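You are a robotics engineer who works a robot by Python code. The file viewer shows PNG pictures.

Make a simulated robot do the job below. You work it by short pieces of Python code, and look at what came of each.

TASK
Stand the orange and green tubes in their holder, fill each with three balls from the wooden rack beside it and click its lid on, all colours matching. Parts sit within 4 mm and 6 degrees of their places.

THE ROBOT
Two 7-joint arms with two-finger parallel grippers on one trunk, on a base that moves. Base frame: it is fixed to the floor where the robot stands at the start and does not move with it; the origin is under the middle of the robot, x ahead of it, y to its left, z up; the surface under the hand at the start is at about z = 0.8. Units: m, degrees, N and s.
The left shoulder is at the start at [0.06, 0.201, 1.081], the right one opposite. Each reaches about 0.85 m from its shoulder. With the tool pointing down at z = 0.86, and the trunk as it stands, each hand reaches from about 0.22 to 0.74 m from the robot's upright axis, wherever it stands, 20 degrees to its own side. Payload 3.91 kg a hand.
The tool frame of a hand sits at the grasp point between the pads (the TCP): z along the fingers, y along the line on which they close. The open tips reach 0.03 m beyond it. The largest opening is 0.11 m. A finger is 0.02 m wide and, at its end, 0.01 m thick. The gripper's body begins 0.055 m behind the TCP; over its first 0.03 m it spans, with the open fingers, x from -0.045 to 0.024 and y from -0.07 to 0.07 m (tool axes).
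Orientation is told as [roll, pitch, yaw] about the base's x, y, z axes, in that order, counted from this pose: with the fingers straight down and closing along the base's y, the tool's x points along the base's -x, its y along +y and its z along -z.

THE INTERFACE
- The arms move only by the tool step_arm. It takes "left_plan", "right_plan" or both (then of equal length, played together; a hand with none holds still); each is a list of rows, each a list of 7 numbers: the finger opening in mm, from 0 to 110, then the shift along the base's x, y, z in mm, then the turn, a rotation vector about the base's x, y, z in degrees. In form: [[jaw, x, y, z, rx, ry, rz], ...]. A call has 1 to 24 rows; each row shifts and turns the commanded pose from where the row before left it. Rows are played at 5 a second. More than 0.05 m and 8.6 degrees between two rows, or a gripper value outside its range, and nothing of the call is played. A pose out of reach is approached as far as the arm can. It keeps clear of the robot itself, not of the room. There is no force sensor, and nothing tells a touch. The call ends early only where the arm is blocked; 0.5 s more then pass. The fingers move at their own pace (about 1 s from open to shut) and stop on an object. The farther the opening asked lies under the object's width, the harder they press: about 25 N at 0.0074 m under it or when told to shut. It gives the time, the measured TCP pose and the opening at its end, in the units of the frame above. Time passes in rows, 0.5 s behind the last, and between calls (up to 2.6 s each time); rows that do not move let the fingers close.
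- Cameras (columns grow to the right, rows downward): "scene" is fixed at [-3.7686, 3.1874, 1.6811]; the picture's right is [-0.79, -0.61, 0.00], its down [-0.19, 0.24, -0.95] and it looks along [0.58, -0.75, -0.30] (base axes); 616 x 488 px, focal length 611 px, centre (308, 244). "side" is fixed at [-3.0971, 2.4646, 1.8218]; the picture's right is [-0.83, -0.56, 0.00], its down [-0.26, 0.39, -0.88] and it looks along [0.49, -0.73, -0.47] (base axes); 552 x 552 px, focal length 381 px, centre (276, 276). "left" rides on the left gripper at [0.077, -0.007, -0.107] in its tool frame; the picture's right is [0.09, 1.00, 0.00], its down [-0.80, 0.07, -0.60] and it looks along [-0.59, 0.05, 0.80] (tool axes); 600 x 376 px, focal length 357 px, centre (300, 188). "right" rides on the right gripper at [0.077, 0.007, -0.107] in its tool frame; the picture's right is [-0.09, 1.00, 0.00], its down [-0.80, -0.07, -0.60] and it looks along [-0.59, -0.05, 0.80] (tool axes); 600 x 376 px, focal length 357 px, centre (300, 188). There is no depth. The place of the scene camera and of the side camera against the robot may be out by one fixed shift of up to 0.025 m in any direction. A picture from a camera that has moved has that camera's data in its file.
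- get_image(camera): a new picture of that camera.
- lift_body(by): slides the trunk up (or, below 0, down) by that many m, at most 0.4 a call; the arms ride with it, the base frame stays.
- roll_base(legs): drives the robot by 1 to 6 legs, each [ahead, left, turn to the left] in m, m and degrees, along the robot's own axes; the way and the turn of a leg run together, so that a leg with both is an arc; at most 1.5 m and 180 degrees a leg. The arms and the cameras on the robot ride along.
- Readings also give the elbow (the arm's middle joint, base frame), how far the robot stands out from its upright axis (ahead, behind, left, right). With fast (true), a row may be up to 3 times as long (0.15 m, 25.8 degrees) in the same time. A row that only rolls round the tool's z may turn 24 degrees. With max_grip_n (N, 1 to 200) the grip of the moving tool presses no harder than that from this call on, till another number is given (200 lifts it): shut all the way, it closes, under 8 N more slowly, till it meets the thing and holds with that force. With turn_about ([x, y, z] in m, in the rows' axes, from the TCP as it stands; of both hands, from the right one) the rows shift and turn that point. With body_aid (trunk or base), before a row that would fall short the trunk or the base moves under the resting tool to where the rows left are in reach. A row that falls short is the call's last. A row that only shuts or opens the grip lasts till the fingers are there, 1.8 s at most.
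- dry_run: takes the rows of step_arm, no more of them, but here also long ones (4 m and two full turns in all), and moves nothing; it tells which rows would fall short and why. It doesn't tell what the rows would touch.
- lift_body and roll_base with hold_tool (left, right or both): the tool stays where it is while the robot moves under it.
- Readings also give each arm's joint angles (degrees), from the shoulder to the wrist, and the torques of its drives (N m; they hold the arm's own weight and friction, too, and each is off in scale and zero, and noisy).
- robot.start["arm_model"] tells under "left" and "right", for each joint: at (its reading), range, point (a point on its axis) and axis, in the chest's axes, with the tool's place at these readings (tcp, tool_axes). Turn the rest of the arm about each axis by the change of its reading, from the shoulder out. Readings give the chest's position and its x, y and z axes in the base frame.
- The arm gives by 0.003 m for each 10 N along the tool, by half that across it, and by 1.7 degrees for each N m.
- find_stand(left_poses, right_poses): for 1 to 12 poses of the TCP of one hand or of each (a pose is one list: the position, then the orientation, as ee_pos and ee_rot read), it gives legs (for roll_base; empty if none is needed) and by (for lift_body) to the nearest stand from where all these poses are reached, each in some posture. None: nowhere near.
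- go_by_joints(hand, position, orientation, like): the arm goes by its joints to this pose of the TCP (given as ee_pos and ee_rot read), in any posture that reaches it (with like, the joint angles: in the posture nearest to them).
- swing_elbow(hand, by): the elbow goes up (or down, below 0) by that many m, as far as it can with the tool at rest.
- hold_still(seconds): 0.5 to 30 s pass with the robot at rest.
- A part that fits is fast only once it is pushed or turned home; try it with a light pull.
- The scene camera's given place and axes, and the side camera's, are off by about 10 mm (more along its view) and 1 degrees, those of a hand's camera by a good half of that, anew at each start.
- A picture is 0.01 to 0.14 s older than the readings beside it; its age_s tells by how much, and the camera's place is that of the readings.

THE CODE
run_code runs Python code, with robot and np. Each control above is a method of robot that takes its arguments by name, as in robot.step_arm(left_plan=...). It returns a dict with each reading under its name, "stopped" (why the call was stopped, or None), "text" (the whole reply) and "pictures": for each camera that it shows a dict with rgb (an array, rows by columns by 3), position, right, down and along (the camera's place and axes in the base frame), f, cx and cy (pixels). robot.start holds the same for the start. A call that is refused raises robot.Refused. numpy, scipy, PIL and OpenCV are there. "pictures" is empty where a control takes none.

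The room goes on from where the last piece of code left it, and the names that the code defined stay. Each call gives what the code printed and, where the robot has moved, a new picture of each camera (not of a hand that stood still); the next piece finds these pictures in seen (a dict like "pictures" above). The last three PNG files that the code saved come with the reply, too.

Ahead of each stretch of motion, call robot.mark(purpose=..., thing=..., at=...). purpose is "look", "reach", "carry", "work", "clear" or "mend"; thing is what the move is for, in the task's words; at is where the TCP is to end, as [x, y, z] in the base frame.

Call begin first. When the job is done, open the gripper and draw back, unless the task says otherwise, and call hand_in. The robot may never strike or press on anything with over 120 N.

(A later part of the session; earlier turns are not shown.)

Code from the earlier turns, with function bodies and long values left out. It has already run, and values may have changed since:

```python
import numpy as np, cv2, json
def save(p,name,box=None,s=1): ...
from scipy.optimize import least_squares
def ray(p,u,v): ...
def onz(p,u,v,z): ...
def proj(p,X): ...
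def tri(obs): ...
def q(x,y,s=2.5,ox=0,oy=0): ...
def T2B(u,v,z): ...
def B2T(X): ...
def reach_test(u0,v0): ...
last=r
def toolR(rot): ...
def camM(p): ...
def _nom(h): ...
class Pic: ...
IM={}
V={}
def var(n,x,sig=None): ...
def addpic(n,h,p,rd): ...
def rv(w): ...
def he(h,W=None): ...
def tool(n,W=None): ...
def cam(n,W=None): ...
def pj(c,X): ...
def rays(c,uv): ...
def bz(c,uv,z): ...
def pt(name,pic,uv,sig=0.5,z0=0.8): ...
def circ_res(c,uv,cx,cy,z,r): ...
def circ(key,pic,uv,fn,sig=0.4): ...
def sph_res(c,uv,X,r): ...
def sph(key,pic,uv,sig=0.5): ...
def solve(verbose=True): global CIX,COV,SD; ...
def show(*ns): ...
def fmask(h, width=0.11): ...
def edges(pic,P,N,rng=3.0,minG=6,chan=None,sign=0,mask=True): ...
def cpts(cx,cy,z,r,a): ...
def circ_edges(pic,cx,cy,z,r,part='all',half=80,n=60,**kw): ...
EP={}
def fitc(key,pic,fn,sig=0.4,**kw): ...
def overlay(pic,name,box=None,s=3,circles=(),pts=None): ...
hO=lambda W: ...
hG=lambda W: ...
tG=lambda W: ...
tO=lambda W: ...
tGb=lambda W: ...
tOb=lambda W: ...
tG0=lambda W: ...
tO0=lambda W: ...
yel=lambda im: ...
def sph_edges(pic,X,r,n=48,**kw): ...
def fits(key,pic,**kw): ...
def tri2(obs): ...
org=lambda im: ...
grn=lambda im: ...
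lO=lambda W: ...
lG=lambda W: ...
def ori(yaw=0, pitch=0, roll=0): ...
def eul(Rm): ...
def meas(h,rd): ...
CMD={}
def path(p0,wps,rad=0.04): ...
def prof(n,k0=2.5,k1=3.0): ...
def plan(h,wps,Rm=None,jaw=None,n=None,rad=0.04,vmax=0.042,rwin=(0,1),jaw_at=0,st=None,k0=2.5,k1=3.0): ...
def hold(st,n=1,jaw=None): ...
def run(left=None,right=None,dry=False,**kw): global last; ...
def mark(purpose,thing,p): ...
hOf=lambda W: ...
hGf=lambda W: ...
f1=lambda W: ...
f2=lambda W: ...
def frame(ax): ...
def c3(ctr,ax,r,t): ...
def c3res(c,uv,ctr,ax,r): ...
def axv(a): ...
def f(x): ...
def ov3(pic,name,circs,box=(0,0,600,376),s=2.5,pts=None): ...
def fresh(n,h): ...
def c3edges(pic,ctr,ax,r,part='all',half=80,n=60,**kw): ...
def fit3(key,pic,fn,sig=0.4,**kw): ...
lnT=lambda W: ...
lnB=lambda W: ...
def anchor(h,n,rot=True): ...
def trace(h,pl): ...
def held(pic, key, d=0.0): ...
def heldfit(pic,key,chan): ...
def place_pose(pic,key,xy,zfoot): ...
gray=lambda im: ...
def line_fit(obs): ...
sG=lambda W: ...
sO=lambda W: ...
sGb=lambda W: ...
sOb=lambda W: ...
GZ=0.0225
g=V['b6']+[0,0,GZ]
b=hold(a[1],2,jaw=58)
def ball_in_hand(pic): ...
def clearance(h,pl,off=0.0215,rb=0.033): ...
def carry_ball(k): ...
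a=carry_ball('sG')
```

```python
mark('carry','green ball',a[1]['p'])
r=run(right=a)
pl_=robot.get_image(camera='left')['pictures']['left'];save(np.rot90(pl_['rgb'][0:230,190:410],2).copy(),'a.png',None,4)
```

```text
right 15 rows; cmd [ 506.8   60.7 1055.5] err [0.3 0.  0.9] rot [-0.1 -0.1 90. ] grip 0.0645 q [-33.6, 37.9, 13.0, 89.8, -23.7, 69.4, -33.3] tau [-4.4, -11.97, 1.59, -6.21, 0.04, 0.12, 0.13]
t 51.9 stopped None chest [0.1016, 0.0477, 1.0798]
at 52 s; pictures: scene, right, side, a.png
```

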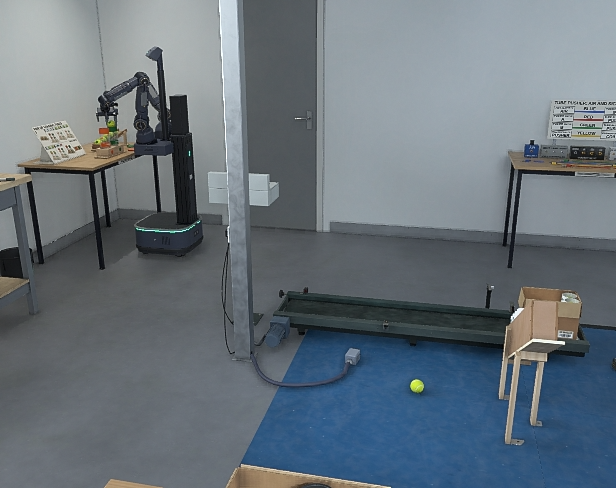

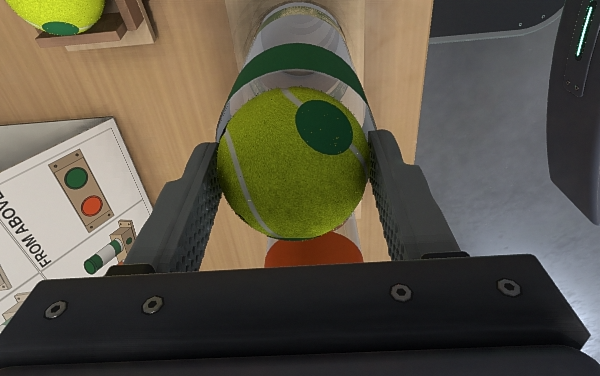

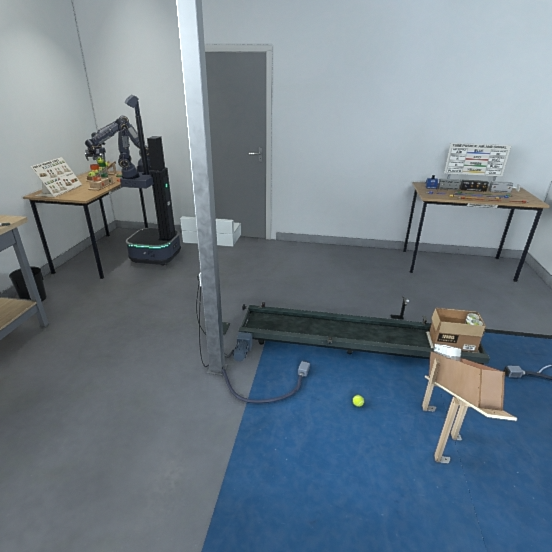

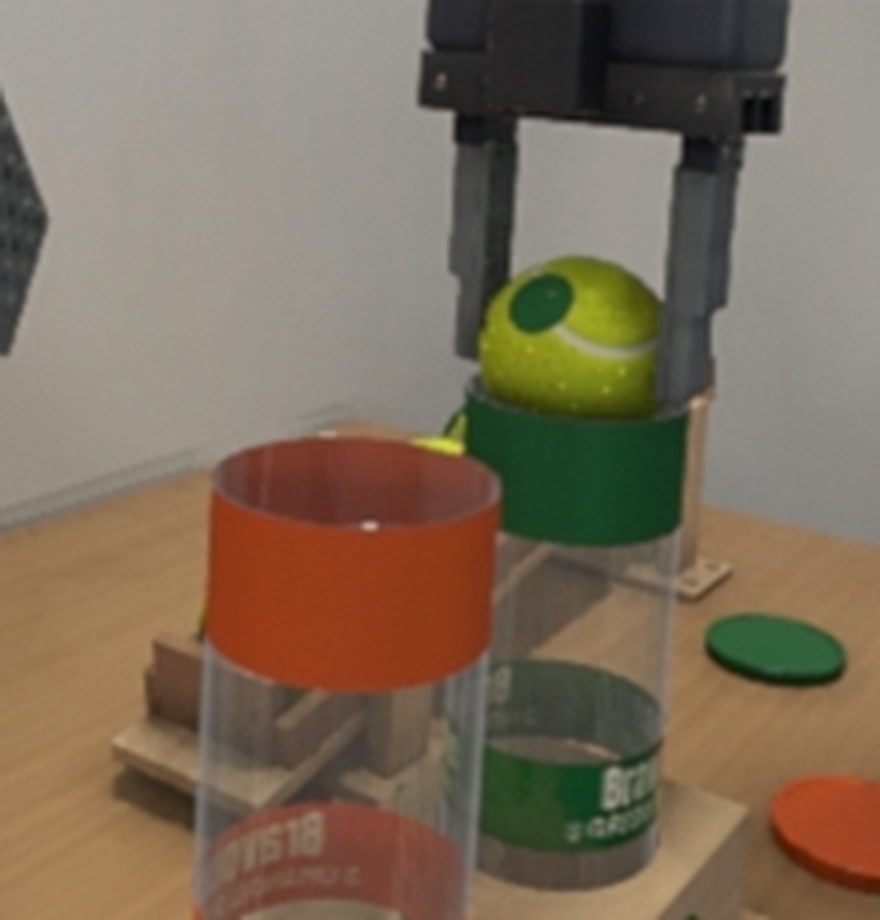

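```python
def release(thing,name):
    mark('clear',thing,CMD['right']['p'])
    r=run(right=hold(CMD['right'],1,jaw=90));fresh(name,'right')
    return r
def yellow_at(pic,X):
    u,v=pj(cam(pic),X);return yel(IM[pic].rgb[int(v)-12:int(v)+12,int(u)-12:int(u)+12].astype(float)).mean()
release('green ball','R4')
print(yellow_at('R3',V['b6']+[0,0,0.01]),yellow_at('R4',[*V['sG'],1.04]))
for g_ in(3,2):
    print(fitc('sG','R4',sG,rng=g_),fitc('sGb','R4',sGb,part='near',half=60,chan=grn,sign=-1,rng=g_));solve()
show('sG','zs','dR4','heright');print(tool('R4')[1])
overlay('R4','a.png',(0,0,420,280),3.5,[sG(V),sGb(V),sOb(V)],[V[k] for k in('re1','re2','card')])
```

```text
right 1 rows; cmd [ 506.8   60.7 1055.5] err [ 0.6 -0.1  1.2] rot [-0.1  0.  90. ] grip 0.0904 q [-33.6, 37.9, 13.0, 89.7, -23.7, 69.5, -33.3] tau [-4.59, -11.57, 1.46, -6.11, 0.03, 0.17, 0.06]
t 52.7 stopped None chest [0.1016, 0.0477, 1.0798]
93.57630208333333 -1.8298611111111112
39 14
large residuals [(('b2', 'R0'), 1.7), (('hGf', 'R1'), 1.7), (('sG', 'R4'), 1.3)]
60 30
large residuals [(('b2', 'R0'), 1.7), (('hGf', 'R1'), 1.7)]
sG [506.2  61.9] +- [0.4 0.5]
zs [1020.9] +- [0.6]
dR4 [ 0.1 -0.3 -0.1 -0.4  0.2  0. ] +- [0.4 0.5 0.4 1.6 1.7 1.8]
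heright [ 5.3  3.4 -1.8  5.8  3.6 -2.5] +- [0.4 0.3 0.6 1.3 1.6 1.3]
[0.5072 0.061  1.0568]
at 53 s; pictures: scene, right, side, a.png
```

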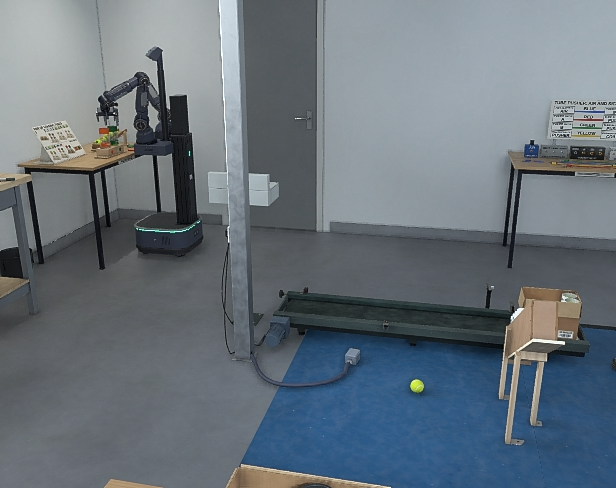

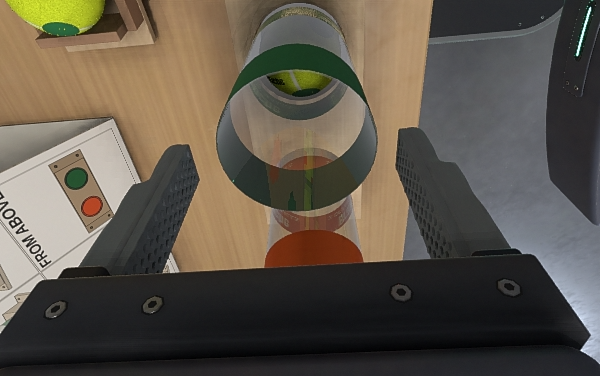

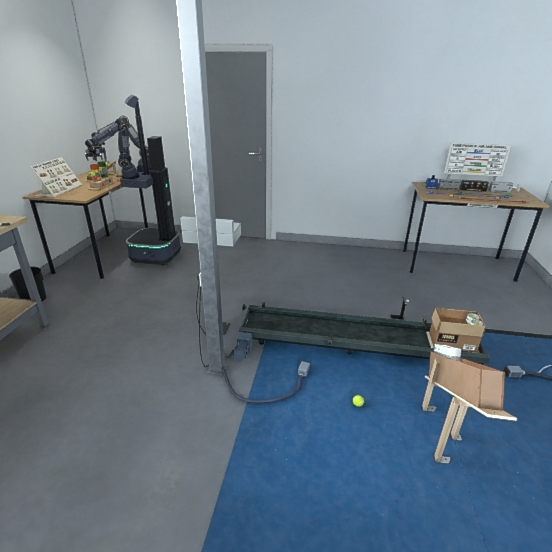

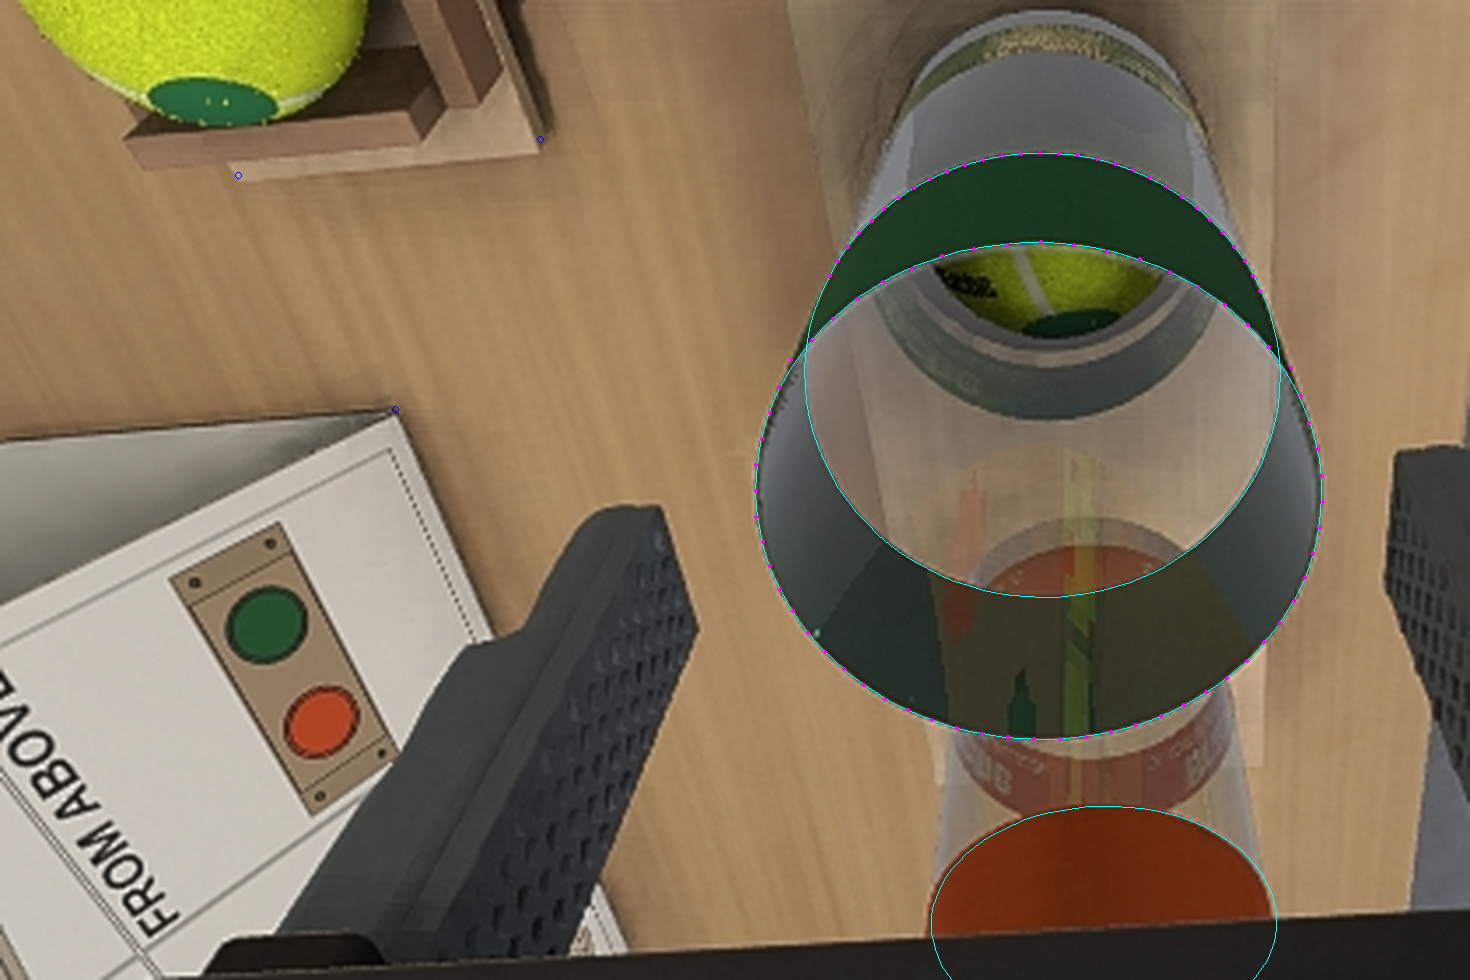

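```python
def fetch(k,thing,name):
    p=CMD['right']['p'];g=V[k]+[0,0,GZ]
    wps=[(p[0],p[1],p[2]+0.045),(g[0],g[1],max(g[2]+0.115,1.06)),g]
    a=plan('right',wps,rad=[0.035,0.06],vmax=0.046,k0=2,k1=4);b=hold(a[1],2,jaw=58)
    tr=[p_ for p_,_ in trace('right',a)]
    for p_ in tr:
        for s_ in('sG','sO'):
            d=np.abs(p_[:2]-V[s_])
            assert not(d[0]<0.11 and d[1]<0.055 and p_[2]-0.03<1.025),p_
    mark('reach',thing,g)
    r=run(right=(a[0]+b[0],b[1]));fresh(name,'right')
    o,X,n=ball_in_hand(name);print('ball in hand',np.round(o*1000,1),n)
    return r,o
def deliver(k,thing):
    a=carry_ball(k);cl=min(c_[0] for c_ in clearance('right',a));print('clear',cl);assert cl>3
    mark('carry',thing,a[1]['p']);r=run(right=a)
    pl_=robot.get_image(camera='left')['pictures']['left'];save(np.rot90(pl_['rgb'][0:230,190:410],2).copy(),'a.png',None,4)
    return r
r,o=fetch('b5','orange ball','R5')
```

```text
right 15 rows; cmd [ 681.  -260.6  941.8] err [-1.5  1.1  1.5] rot [ 0.1  0.1 90.1] grip 0.0643 q [6.2, 45.0, 4.3, 74.8, -26.5, 61.9, -80.0] tau [-5.93, -15.39, 1.51, -6.16, 0.0, 0.14, 0.11]
t 57.0 stopped None chest [0.1011, 0.0462, 1.0811]
ball in hand [-0.3  0.  26.4] 51
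at 57 s; pictures: scene, right, side
```

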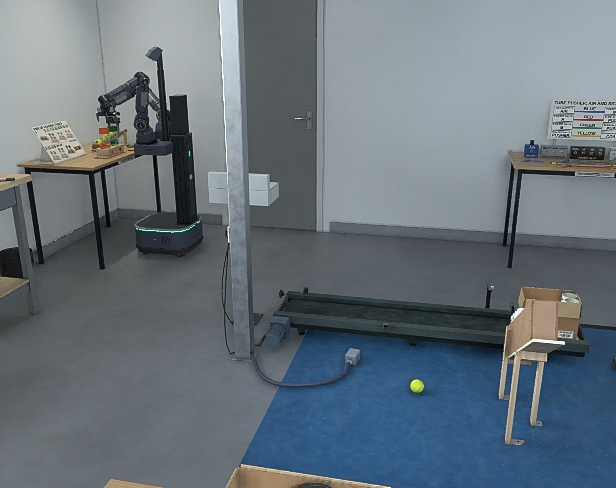

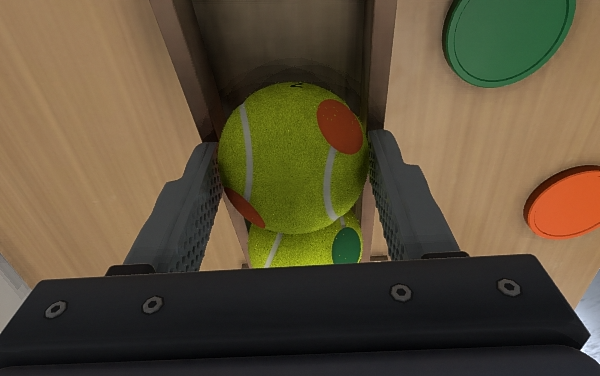

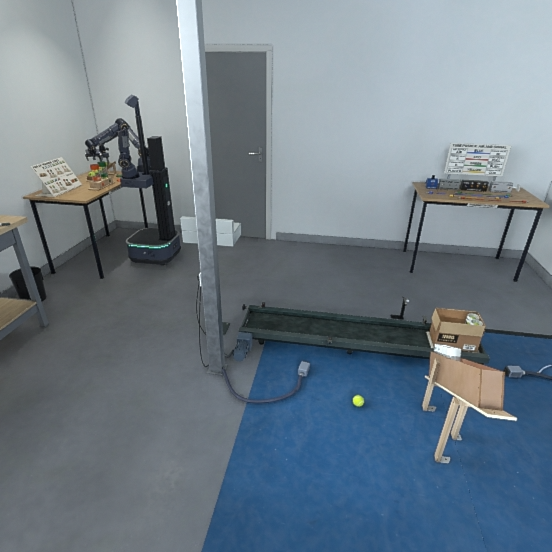

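```python
CMD['right']['p']=CMD['right']['p']+[0,0,0.001]
def carry_ball(k):
    p=CMD['right']['p']
    return plan('right',[(p[0],p[1],max(p[2]+0.10,1.03)),(*V[k],1.14),(*V[k],1.0565)],rad=[0.06,0.06],vmax=0.046,k1=3.5)
a=carry_ball('sO');print(min(c_[0] for c_ in clearance('right',a,off=0.026) if c_[1]=='sG'));run(right=a,dry=True)
r=deliver('sO','orange ball')
```

```text
31.5
16 rows: every row is in reach
clear 5.1
right 16 rows; cmd [ 504.2  186.7 1056.5] err [2.5 2.1 1.8] rot [ 0.   0.1 89.8] grip 0.0643 q [-44.9, 55.0, 13.1, 66.4, -22.9, 77.5, -27.2] tau [-4.44, -15.05, 1.31, -6.9, 0.04, 0.18, -0.04]
t 60.6 stopped None chest [0.0999, 0.0473, 1.0825]
at 61 s; pictures: scene, right, side, a.png
```

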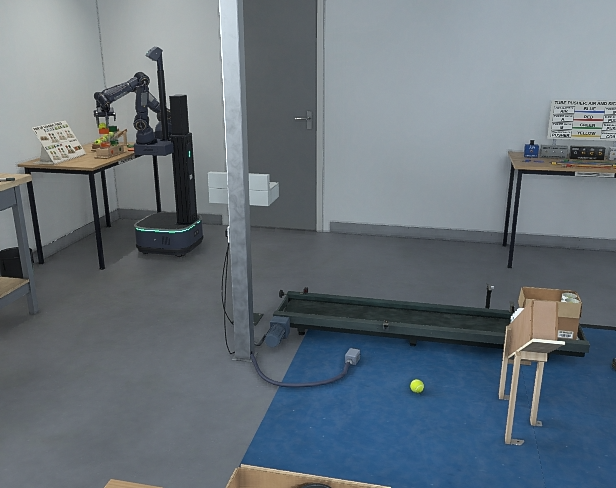

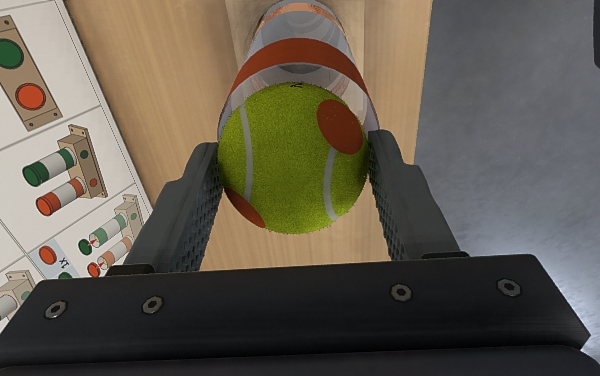

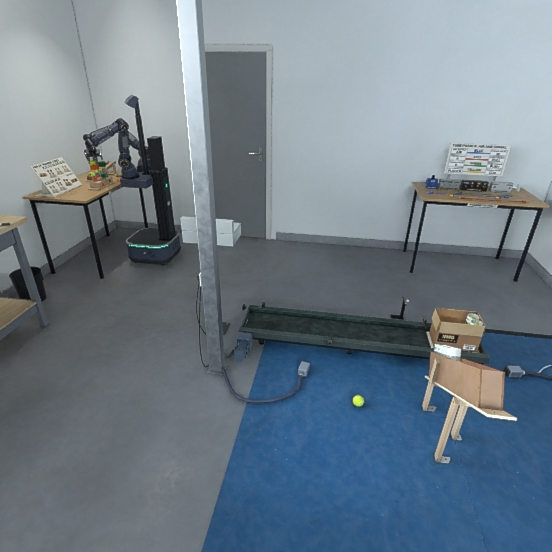

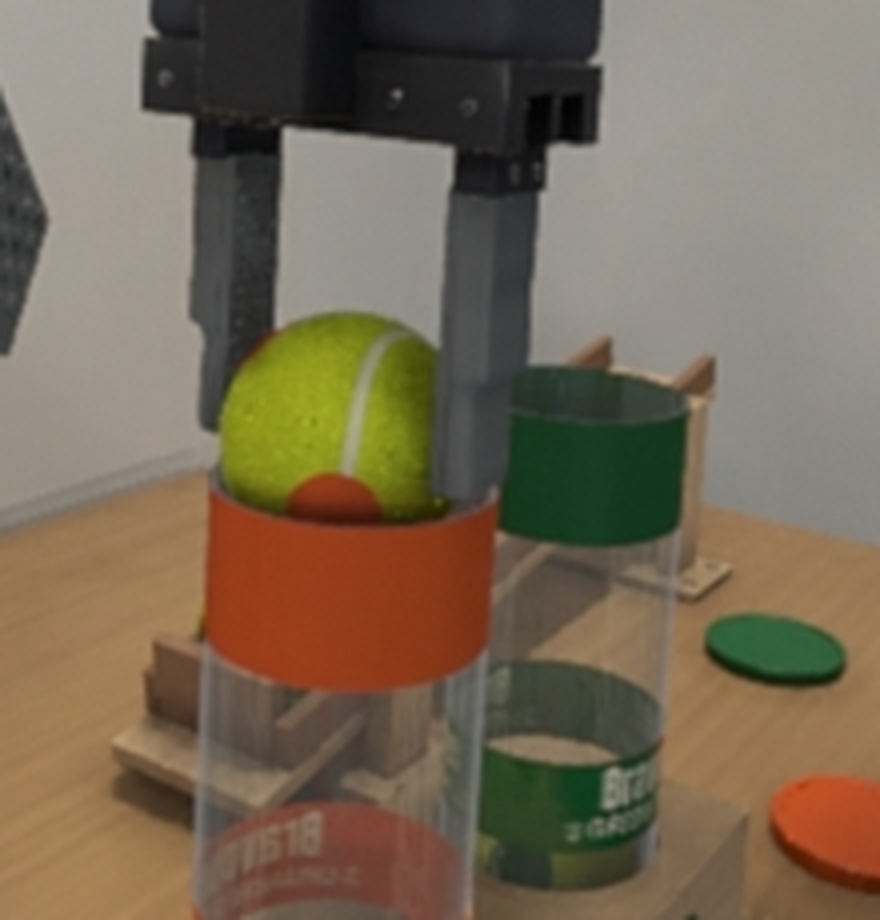

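```python
release('orange ball','R6')
y_=yellow_at('R6',[*V['sO'],1.04]);print(y_)
for g_ in(6,3,2):
    print(fitc('sO','R6',sO,rng=g_),fitc('sOb','R6',sOb,part='near',half=60,chan=org,sign=-1,rng=g_));solve()
show('sO','zs','dR6');print(tool('R6')[1],CMD['right']['p'])
overlay('R6','b.png',(180,0,420,240),4,[sO(V),sOb(V)])
assert y_<25
GZ=0.0215
r,o=fetch('b4','green ball','R7')
```

```text
right 1 rows; cmd [ 504.2  186.7 1056.5] err [1.9 0.7 0.7] rot [-0.   0.2 89.8] grip 0.0904 q [-44.9, 54.9, 13.1, 66.5, -22.8, 77.6, -27.2] tau [-4.29, -15.43, 0.95, -7.04, 0.0, 0.16, 0.11]
t 61.8 stopped None chest [0.1, 0.0473, 1.0825]
-5.368055555555555
60 30
large residuals [(('b2', 'R0'), 1.7), (('hGf', 'R1'), 1.7)]
60 30
large residuals [(('b2', 'R0'), 1.7), (('hGf', 'R1'), 1.7)]
59 30
large residuals [(('b2', 'R0'), 1.7), (('hGf', 'R1'), 1.7)]
sO [504.3 186.8] +- [0.4 0.4]
zs [1021.] +- [0.6]
dR6 [-0.3 -0.2  0.  -0.2  0.6  0. ] +- [0.4 0.4 0.4 1.6 1.7 1.8]
[0.5061 0.1878 1.0572] [0.5042 0.1867 1.0565]
right 17 rows; cmd [ 680.8 -196.2  928.2] err [ 0.7 -1.1  0.4] rot [ 0.  0. 90.] grip 0.0644 q [0.7, 48.4, 5.1, 75.9, -28.0, 60.0, -72.0] tau [-6.62, -15.02, 1.93, -6.08, 0.07, 0.2, 0.11]
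t 66.3 stopped None chest [0.101, 0.0459, 1.0817]
ball in hand [-2.5 -0.1 24.2] 52
at 66 s; pictures: scene, right, side, b.png
```

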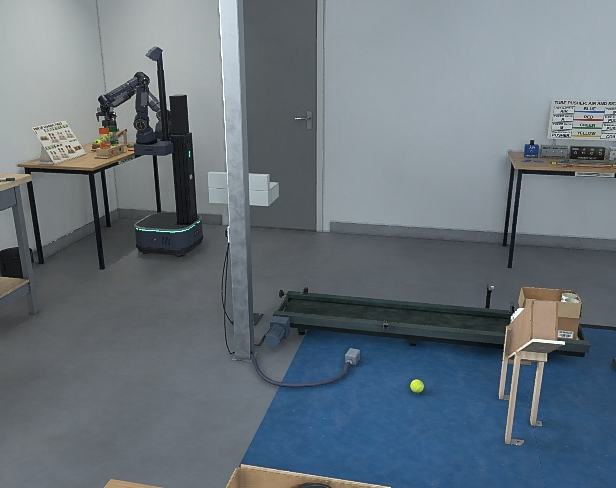

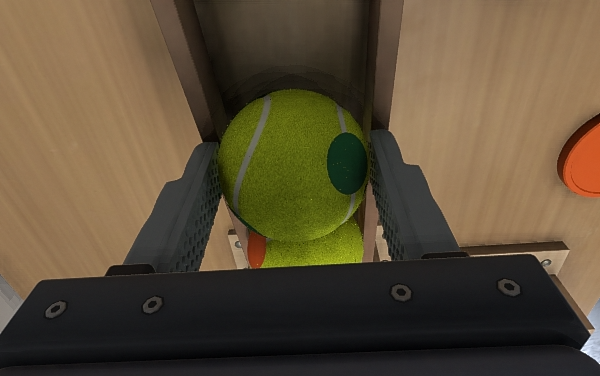

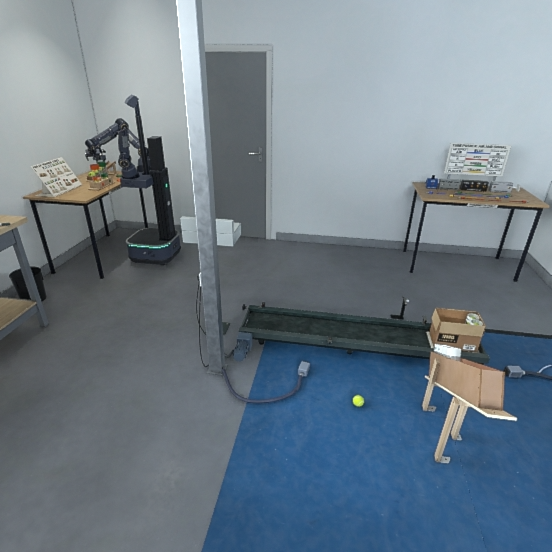

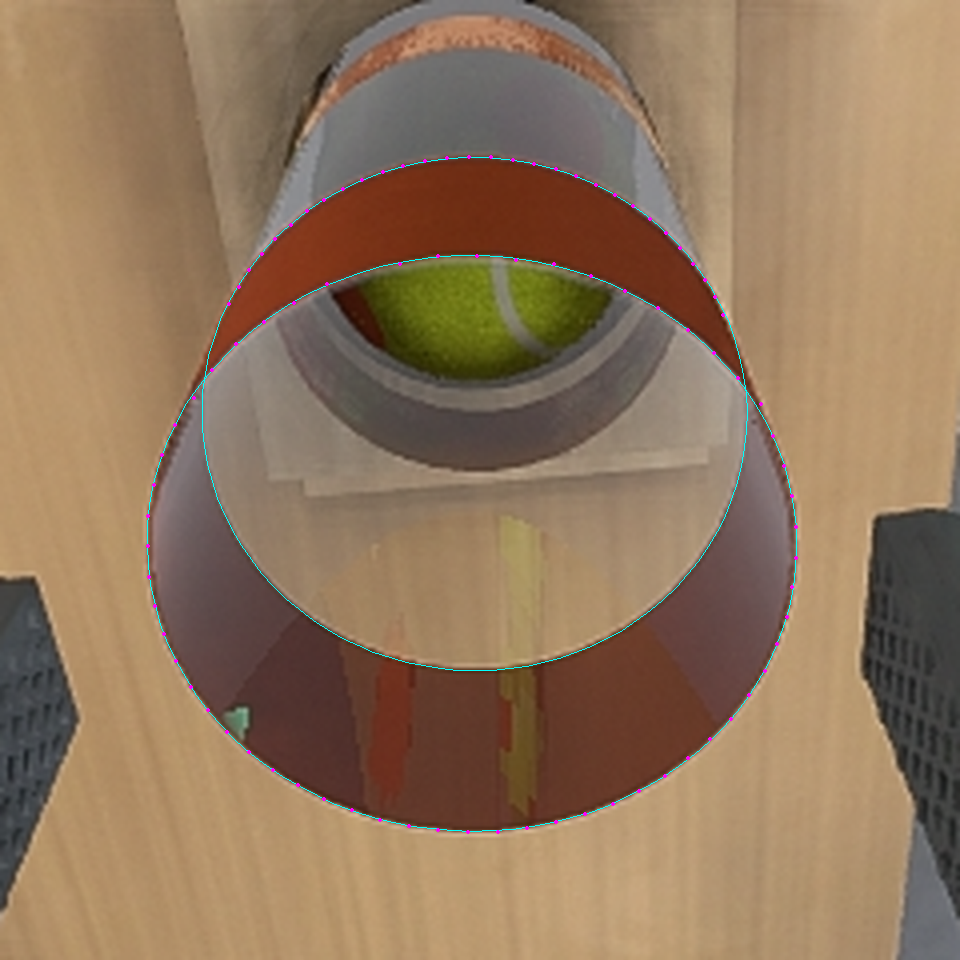

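```python
BIAS={'sG':np.array([0.0004,0.0003]),'sO':np.array([0.0019,0.0011])}
def carry_ball(k):
    p=CMD['right']['p'];xy=V[k]-BIAS[k]*0.7-(CMD['right']['R']@np.array([o[0]+0.001,0,0]))[:2]
    return plan('right',[(p[0],p[1],max(p[2]+0.10,1.03)),(*xy,1.14),(*xy,1.0565)],rad=[0.06,0.06],vmax=0.046,k1=3.5)
r=deliver('sG','green ball')
```

```text
clear 3.5
right 13 rows; cmd [ 505.9   60.2 1056.5] err [0.1 1.3 2.1] rot [ 0.  0. 90.] grip 0.0644 q [-33.4, 38.1, 13.2, 89.3, -23.7, 70.0, -33.4] tau [-4.37, -12.3, 1.58, -6.3, -0.02, 0.15, 0.07]
t 69.3 stopped None chest [0.1022, 0.0466, 1.0818]
at 69 s; pictures: scene, right, side, a.png
```

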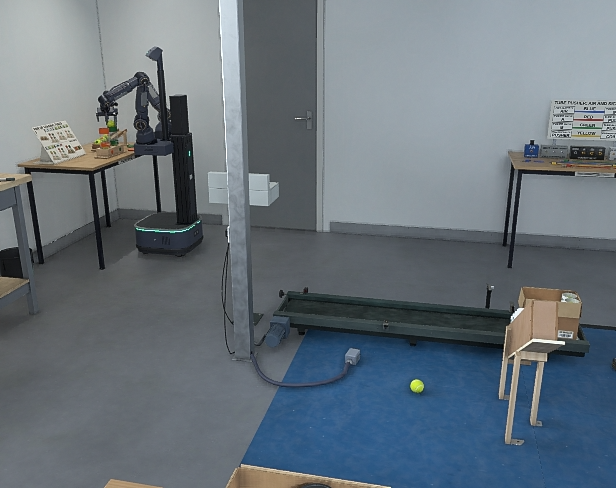

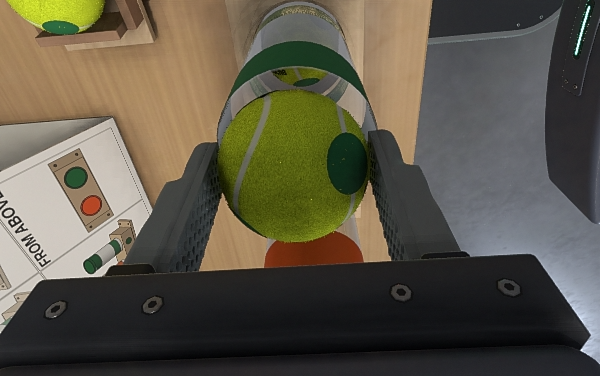

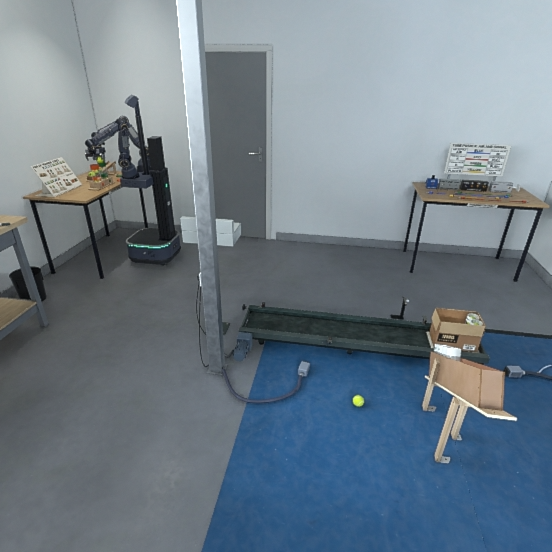

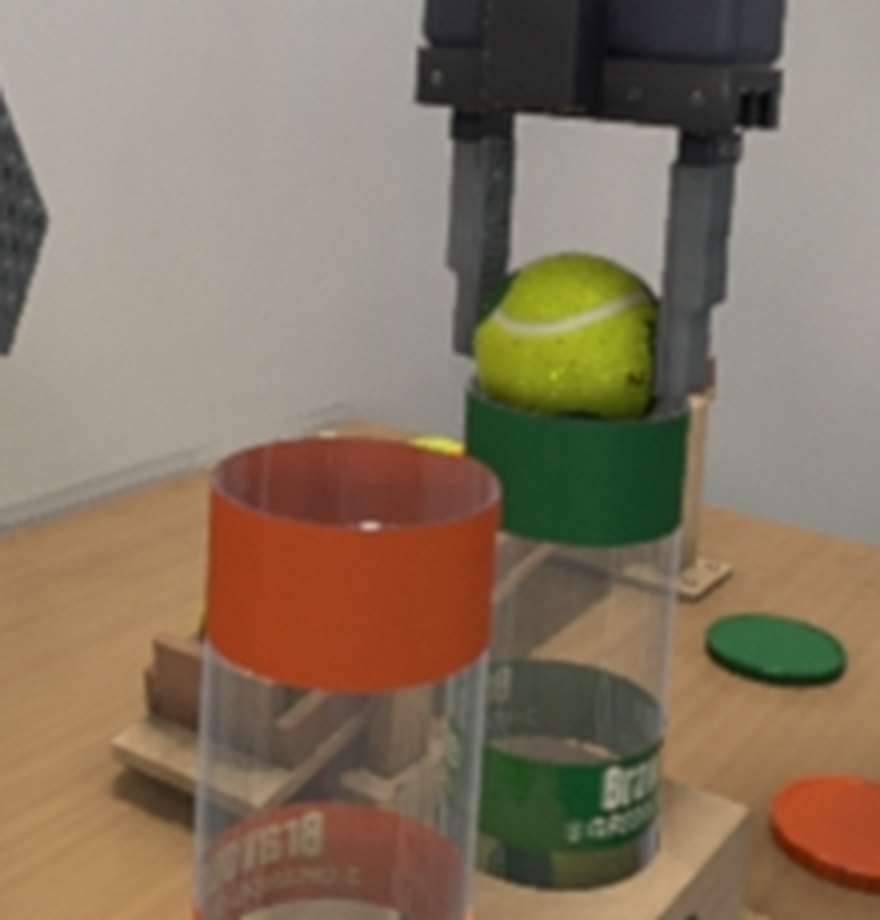

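```python
release('green ball','R8')
y_=yellow_at('R8',[*V['sG'],1.04]);print(y_);save(IM['R8'].rgb,'b.png',(180,0,420,240),3)
assert y_<25
r,o=fetch('b3','orange ball','R9')
```

```text
right 1 rows; cmd [ 505.9   60.2 1056.5] err [-0.2  0.9  2.4] rot [ 0.   0.1 90. ] grip 0.0905 q [-33.5, 38.1, 13.3, 89.2, -23.7, 70.1, -33.3] tau [-4.18, -11.48, 1.38, -6.29, 0.01, 0.21, 0.12]
t 70.1 stopped None chest [0.1022, 0.0466, 1.0818]
0.6701388888888888
right 14 rows; cmd [ 681.1 -131.3  916. ] err [0.5 0.1 0.5] rot [ 0.  0. 90.] grip 0.0643 q [-5.3, 52.7, 6.0, 74.9, -29.0, 59.4, -64.3] tau [-6.71, -15.7, 1.79, -6.1, 0.09, 0.13, -0.03]
t 74.0 stopped None chest [0.1011, 0.0462, 1.0818]
ball in hand [-1.1 -0.1 25.3] 46
at 74 s; pictures: scene, right, side, b.png
```

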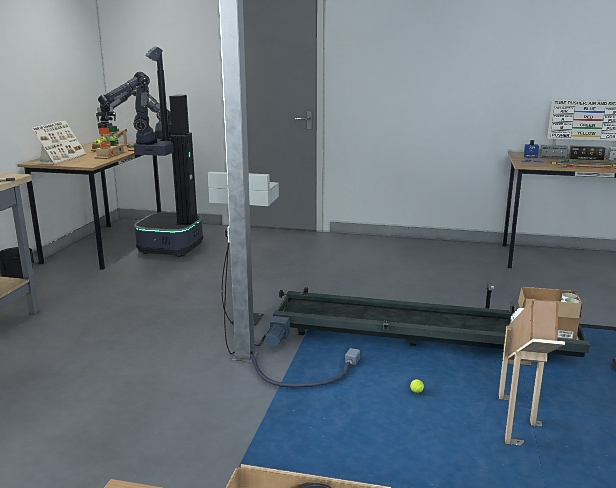

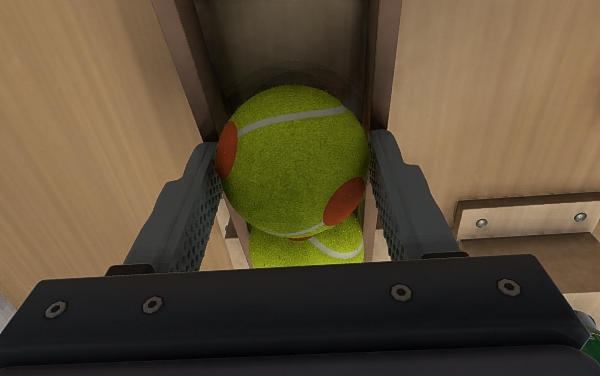

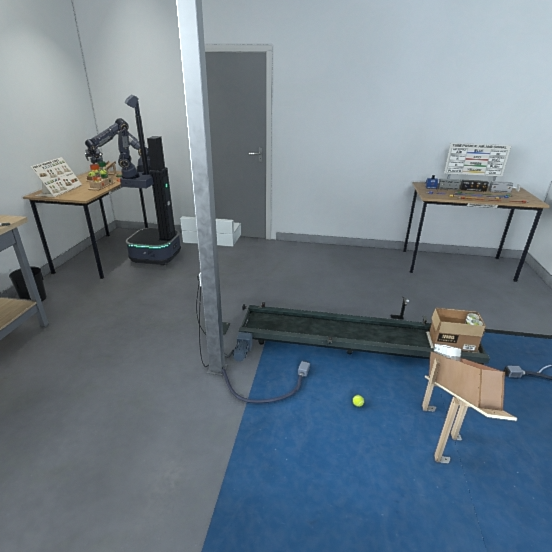

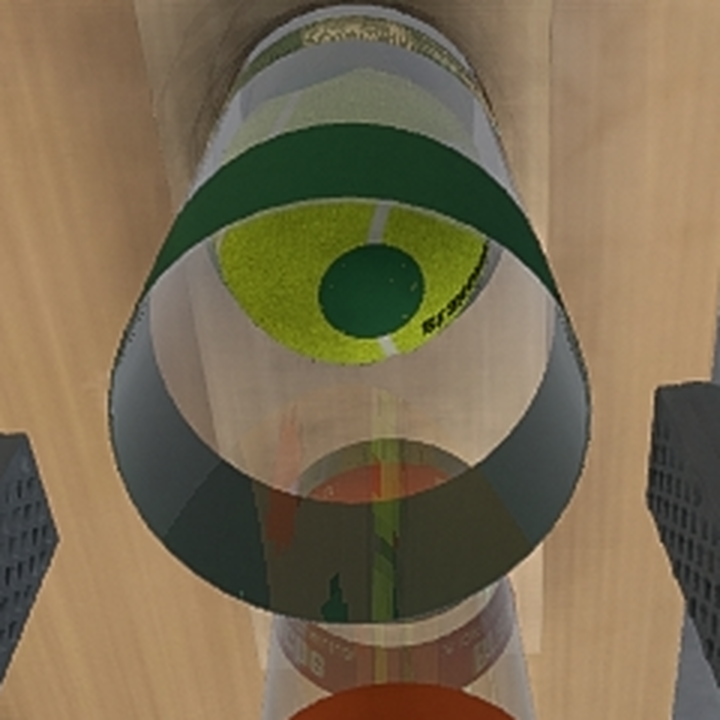

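```python
def carry_ball(k):
    p=CMD['right']['p'];xy=V[k]-BIAS[k]*0.7-(CMD['right']['R']@np.array([o[0]+0.001,0,0]))[:2]
    return plan('right',[(p[0],p[1],1.09),(*xy,1.135),(*xy,1.056)],rad=[0.10,0.06],vmax=0.046,k1=3.5)
a=carry_ball('sO');print(min(c_[0] for c_ in clearance('right',a,off=0.026) if c_[1]=='sG'))
for p_,_ in trace('right',a): print(np.round(p_,3),end=' ')
r=deliver('sO','orange ball')
```

```text
42.2
[ 0.681 -0.131  0.929] [ 0.681 -0.131  0.965] [ 0.681 -0.13   1.008] [ 0.675 -0.12   1.05 ] [ 0.661 -0.095  1.082] [ 0.641 -0.06   1.099] [ 0.62  -0.023  1.105] [0.599 0.015 1.111] [0.578 0.053 1.116] [0.557 0.09  1.121] [0.535 0.128 1.127] [0.514 0.166 1.124] [0.504 0.184 1.093] [0.503 0.186 1.066] [0.503 0.186 1.056] clear 3.4
right 15 rows; cmd [ 502.9  185.9 1056. ] err [ 4.1 -0.3  1.8] rot [ 0.  0. 90.] grip 0.0643 q [-44.8, 54.6, 13.1, 67.0, -22.8, 77.3, -27.1] tau [-4.12, -14.79, 1.13, -7.18, -0.06, 0.1, 0.04]
t 77.4 stopped None chest [0.1005, 0.0473, 1.0813]
at 77 s; pictures: scene, right, side, a.png
```

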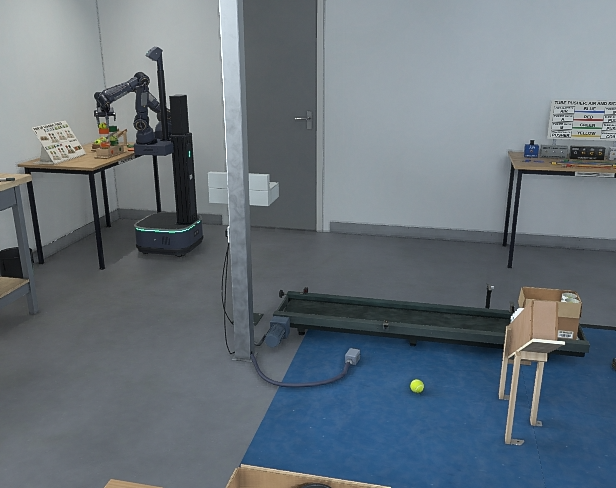

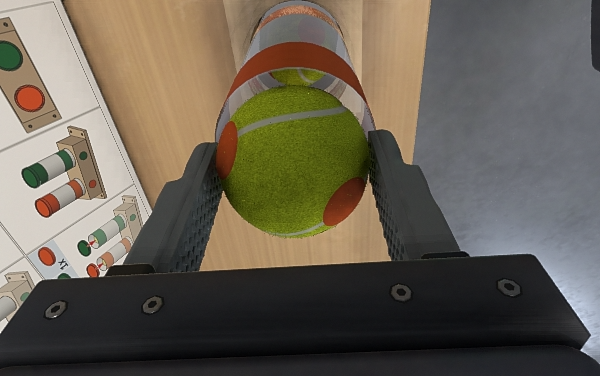

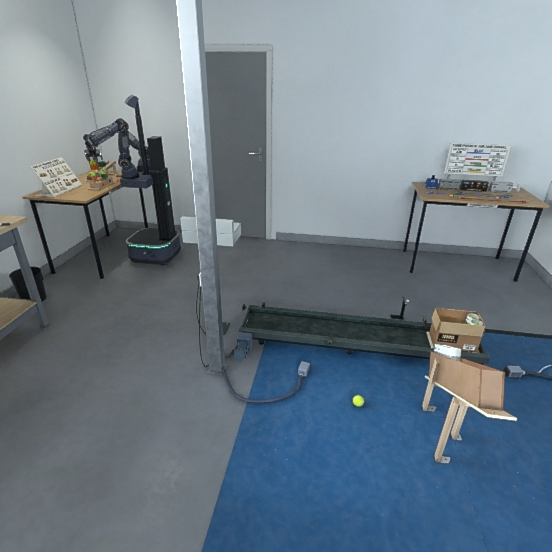

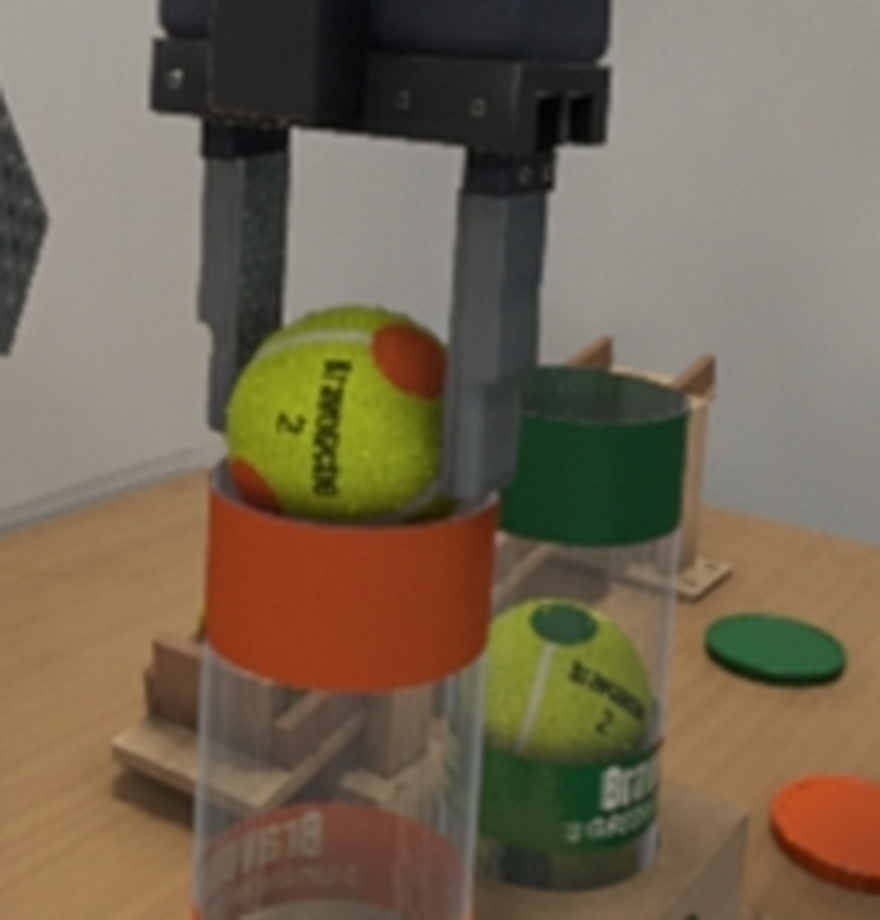

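```python
release('orange ball','R10')
y_=yellow_at('R10',[*V['sO'],1.04]);print(y_);save(IM['R10'].rgb,'b.png',(180,0,420,240),3)
assert y_<25
r,o=fetch('b2','orange ball','R11')
```

```text
right 1 rows; cmd [ 502.9  185.9 1056. ] err [2.8 1.2 2.9] rot [ 0.  0. 90.] grip 0.0906 q [-44.9, 54.8, 13.1, 66.8, -22.8, 77.4, -27.1] tau [-4.38, -14.67, 0.94, -7.01, 0.0, 0.17, 0.03]
t 78.2 stopped None chest [0.1005, 0.0474, 1.0813]
-3.3819444444444446
right 15 rows; cmd [680.8 -65.8 903.7] err [1.8 1.7 1.9] rot [-0.1  0.1 90. ] grip 0.0647 q [-11.5, 58.2, 6.3, 71.2, -29.1, 59.7, -57.9] tau [-6.83, -16.33, 1.9, -5.84, 0.12, 0.06, 0.07]
t 82.5 stopped None chest [0.1021, 0.0473, 1.0799]
ball in hand [ 0.7 -0.  24.9] 53
at 83 s; pictures: scene, right, side, b.png
```

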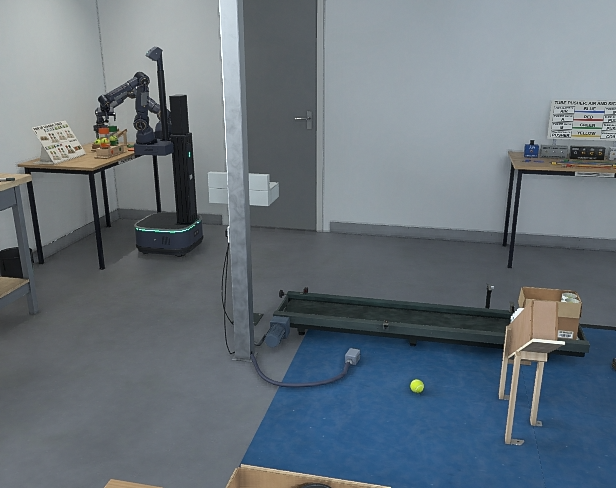

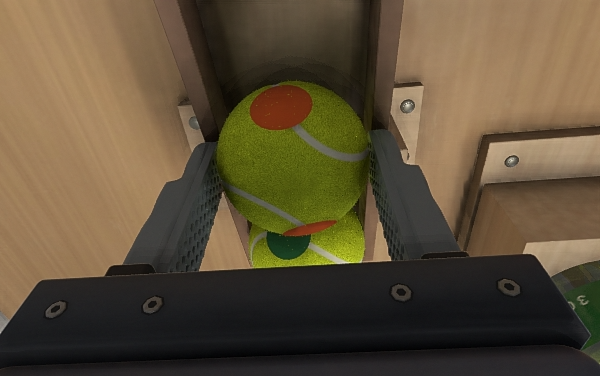

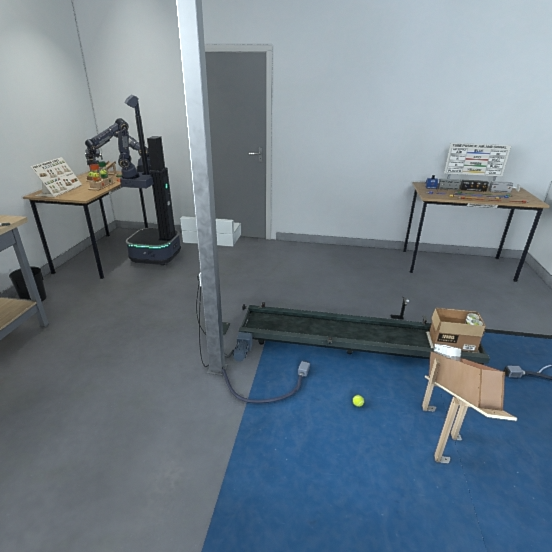

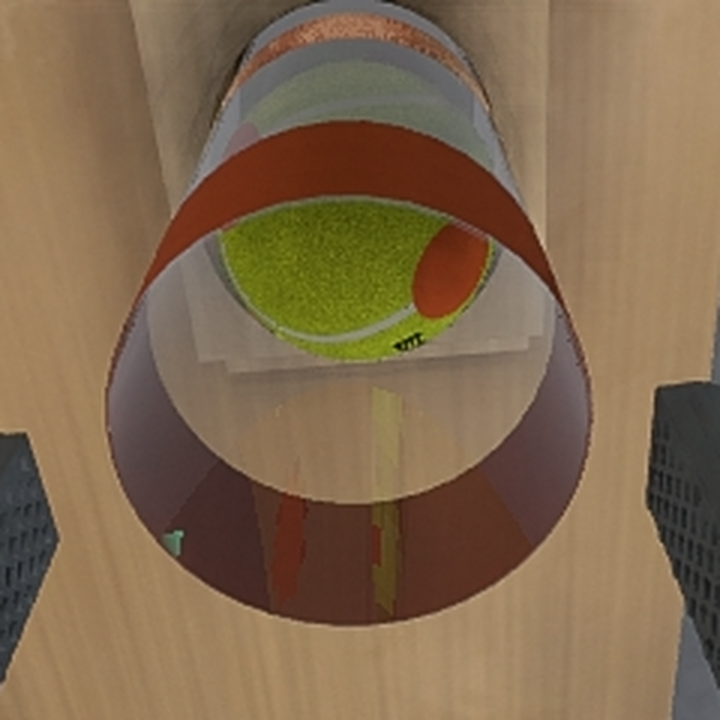

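```python
def clearance(h,pl,off=0.023,rb=0.033):
    pp=[CMD[h]['p']]+[p_ for p_,_ in trace(h,pl)];out=[]
    for A,B in zip(pp[:-1],pp[1:]):
        for t in np.linspace(0,1,6):
            X=A+(B-A)*t-[0,0,off]+CMD[h]['R']@np.array([o[0]+0.001,0,0])
            for k in('sG','sO'):
                d=np.hypot(np.linalg.norm(X[:2]+0.7*BIAS[k]-V[k])-0.0365,max(0,X[2]-V['zs'][0]))-rb-0.001;out.append((round(d*1000,1),k,np.round(X,3)))
    return out
a=carry_ball('sO');print(min(c_[0] for c_ in clearance('right',a,off=0.026) if c_[1]=='sG'))
r=deliver('sO','orange ball')
```

```text
44.5
clear 4.4
right 14 rows; cmd [ 502.9  187.8 1056. ] err [0.7 0.9 1.9] rot [-0.1  0.  90. ] grip 0.0647 q [-45.4, 54.8, 12.7, 66.5, -22.5, 77.4, -27.1] tau [-4.34, -16.24, 1.15, -6.86, -0.03, 0.18, 0.07]
t 85.7 stopped None chest [0.1003, 0.0468, 1.0804]
at 86 s; pictures: scene, right, side, a.png
```

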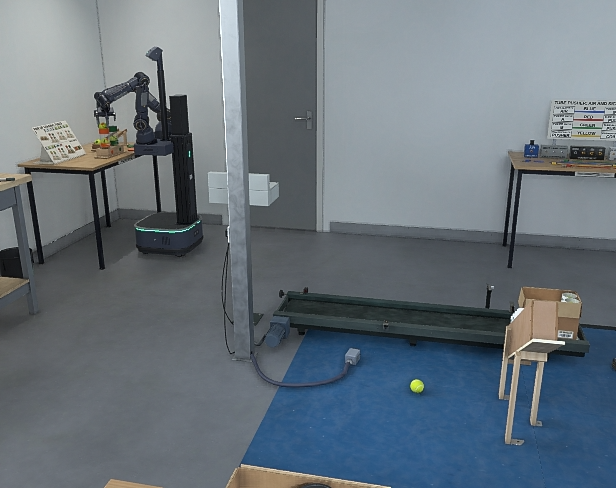

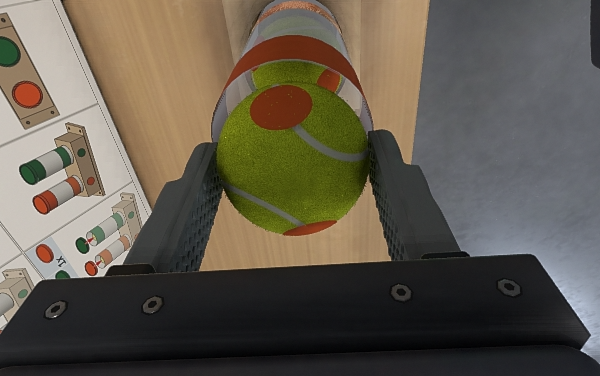

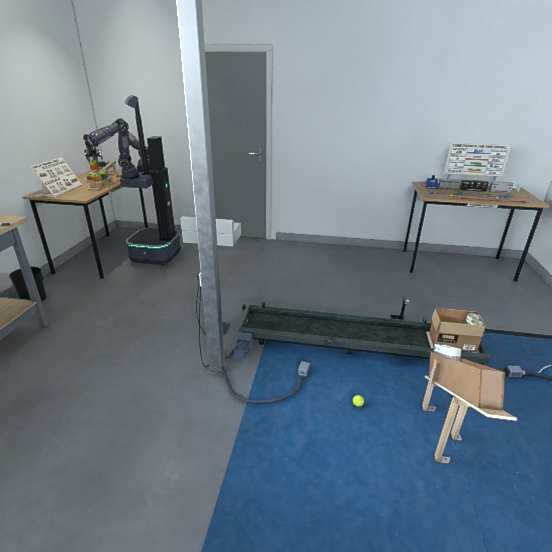

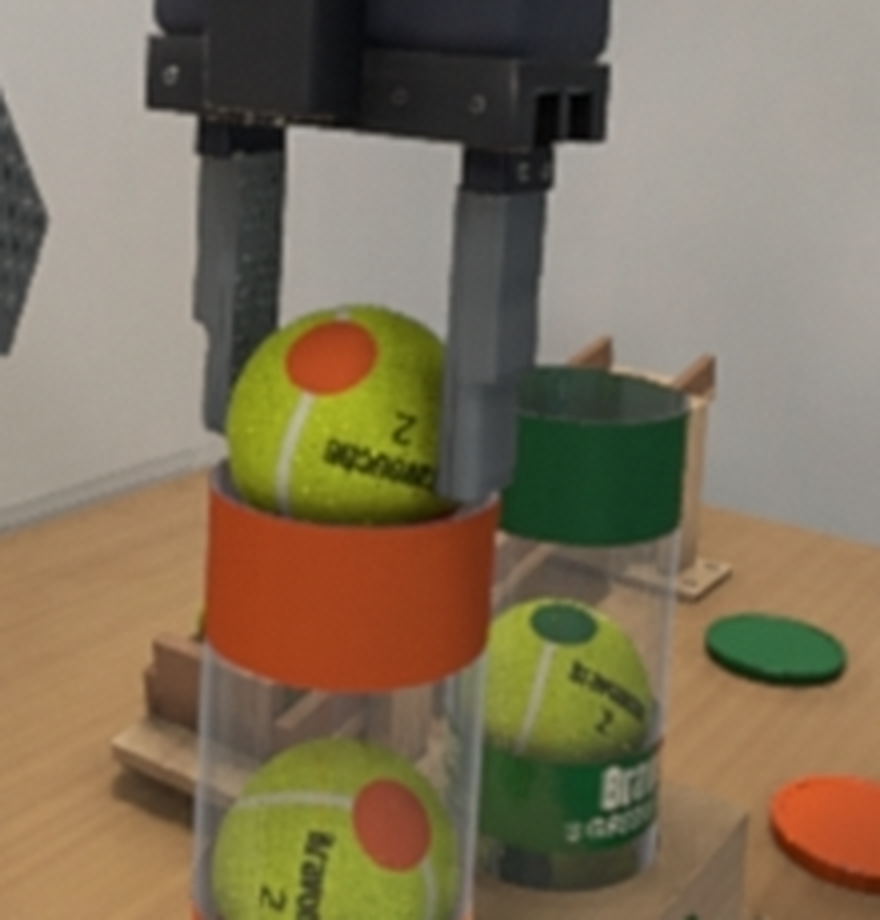

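```python
release('orange ball','R12')
pl_=robot.get_image(camera='left')['pictures']['left'];save(np.rot90(pl_['rgb'][0:230,190:410],2).copy(),'a.png',None,4)
addpic('L11','left',pl_,last);y_=yellow_at('L11',[*V['sO'],1.045]);print(y_);save(IM['R12'].rgb,'b.png',(180,0,420,240),3)
assert y_<25
GZ=0.021
r,o=fetch('b1','green ball','R13')
```

```text
right 1 rows; cmd [ 502.9  187.8 1056. ] err [0.7 1.6 1.5] rot [ 0.  0. 90.] grip 0.0904 q [-45.4, 54.8, 12.6, 66.7, -22.5, 77.4, -27.1] tau [-4.01, -14.53, 1.06, -6.25, -0.03, 0.14, 0.04]
t 86.8 stopped None chest [0.1003, 0.0468, 1.0804]
1.6475694444444444
right 14 rows; cmd [680.2  -1.8 890.7] err [0.  0.6 3. ] rot [-0.3  0.4 90. ] grip 0.0643 q [-17.5, 64.1, 6.3, 66.1, -28.8, 60.5, -52.6] tau [-7.29, -16.97, 2.13, -6.04, 0.31, 0.18, 0.05]
t 90.8 stopped None chest [0.1018, 0.0464, 1.0814]
ball in hand [-0.5  0.  25.5] 66
at 91 s; pictures: scene, right, side, a.png, b.png
```

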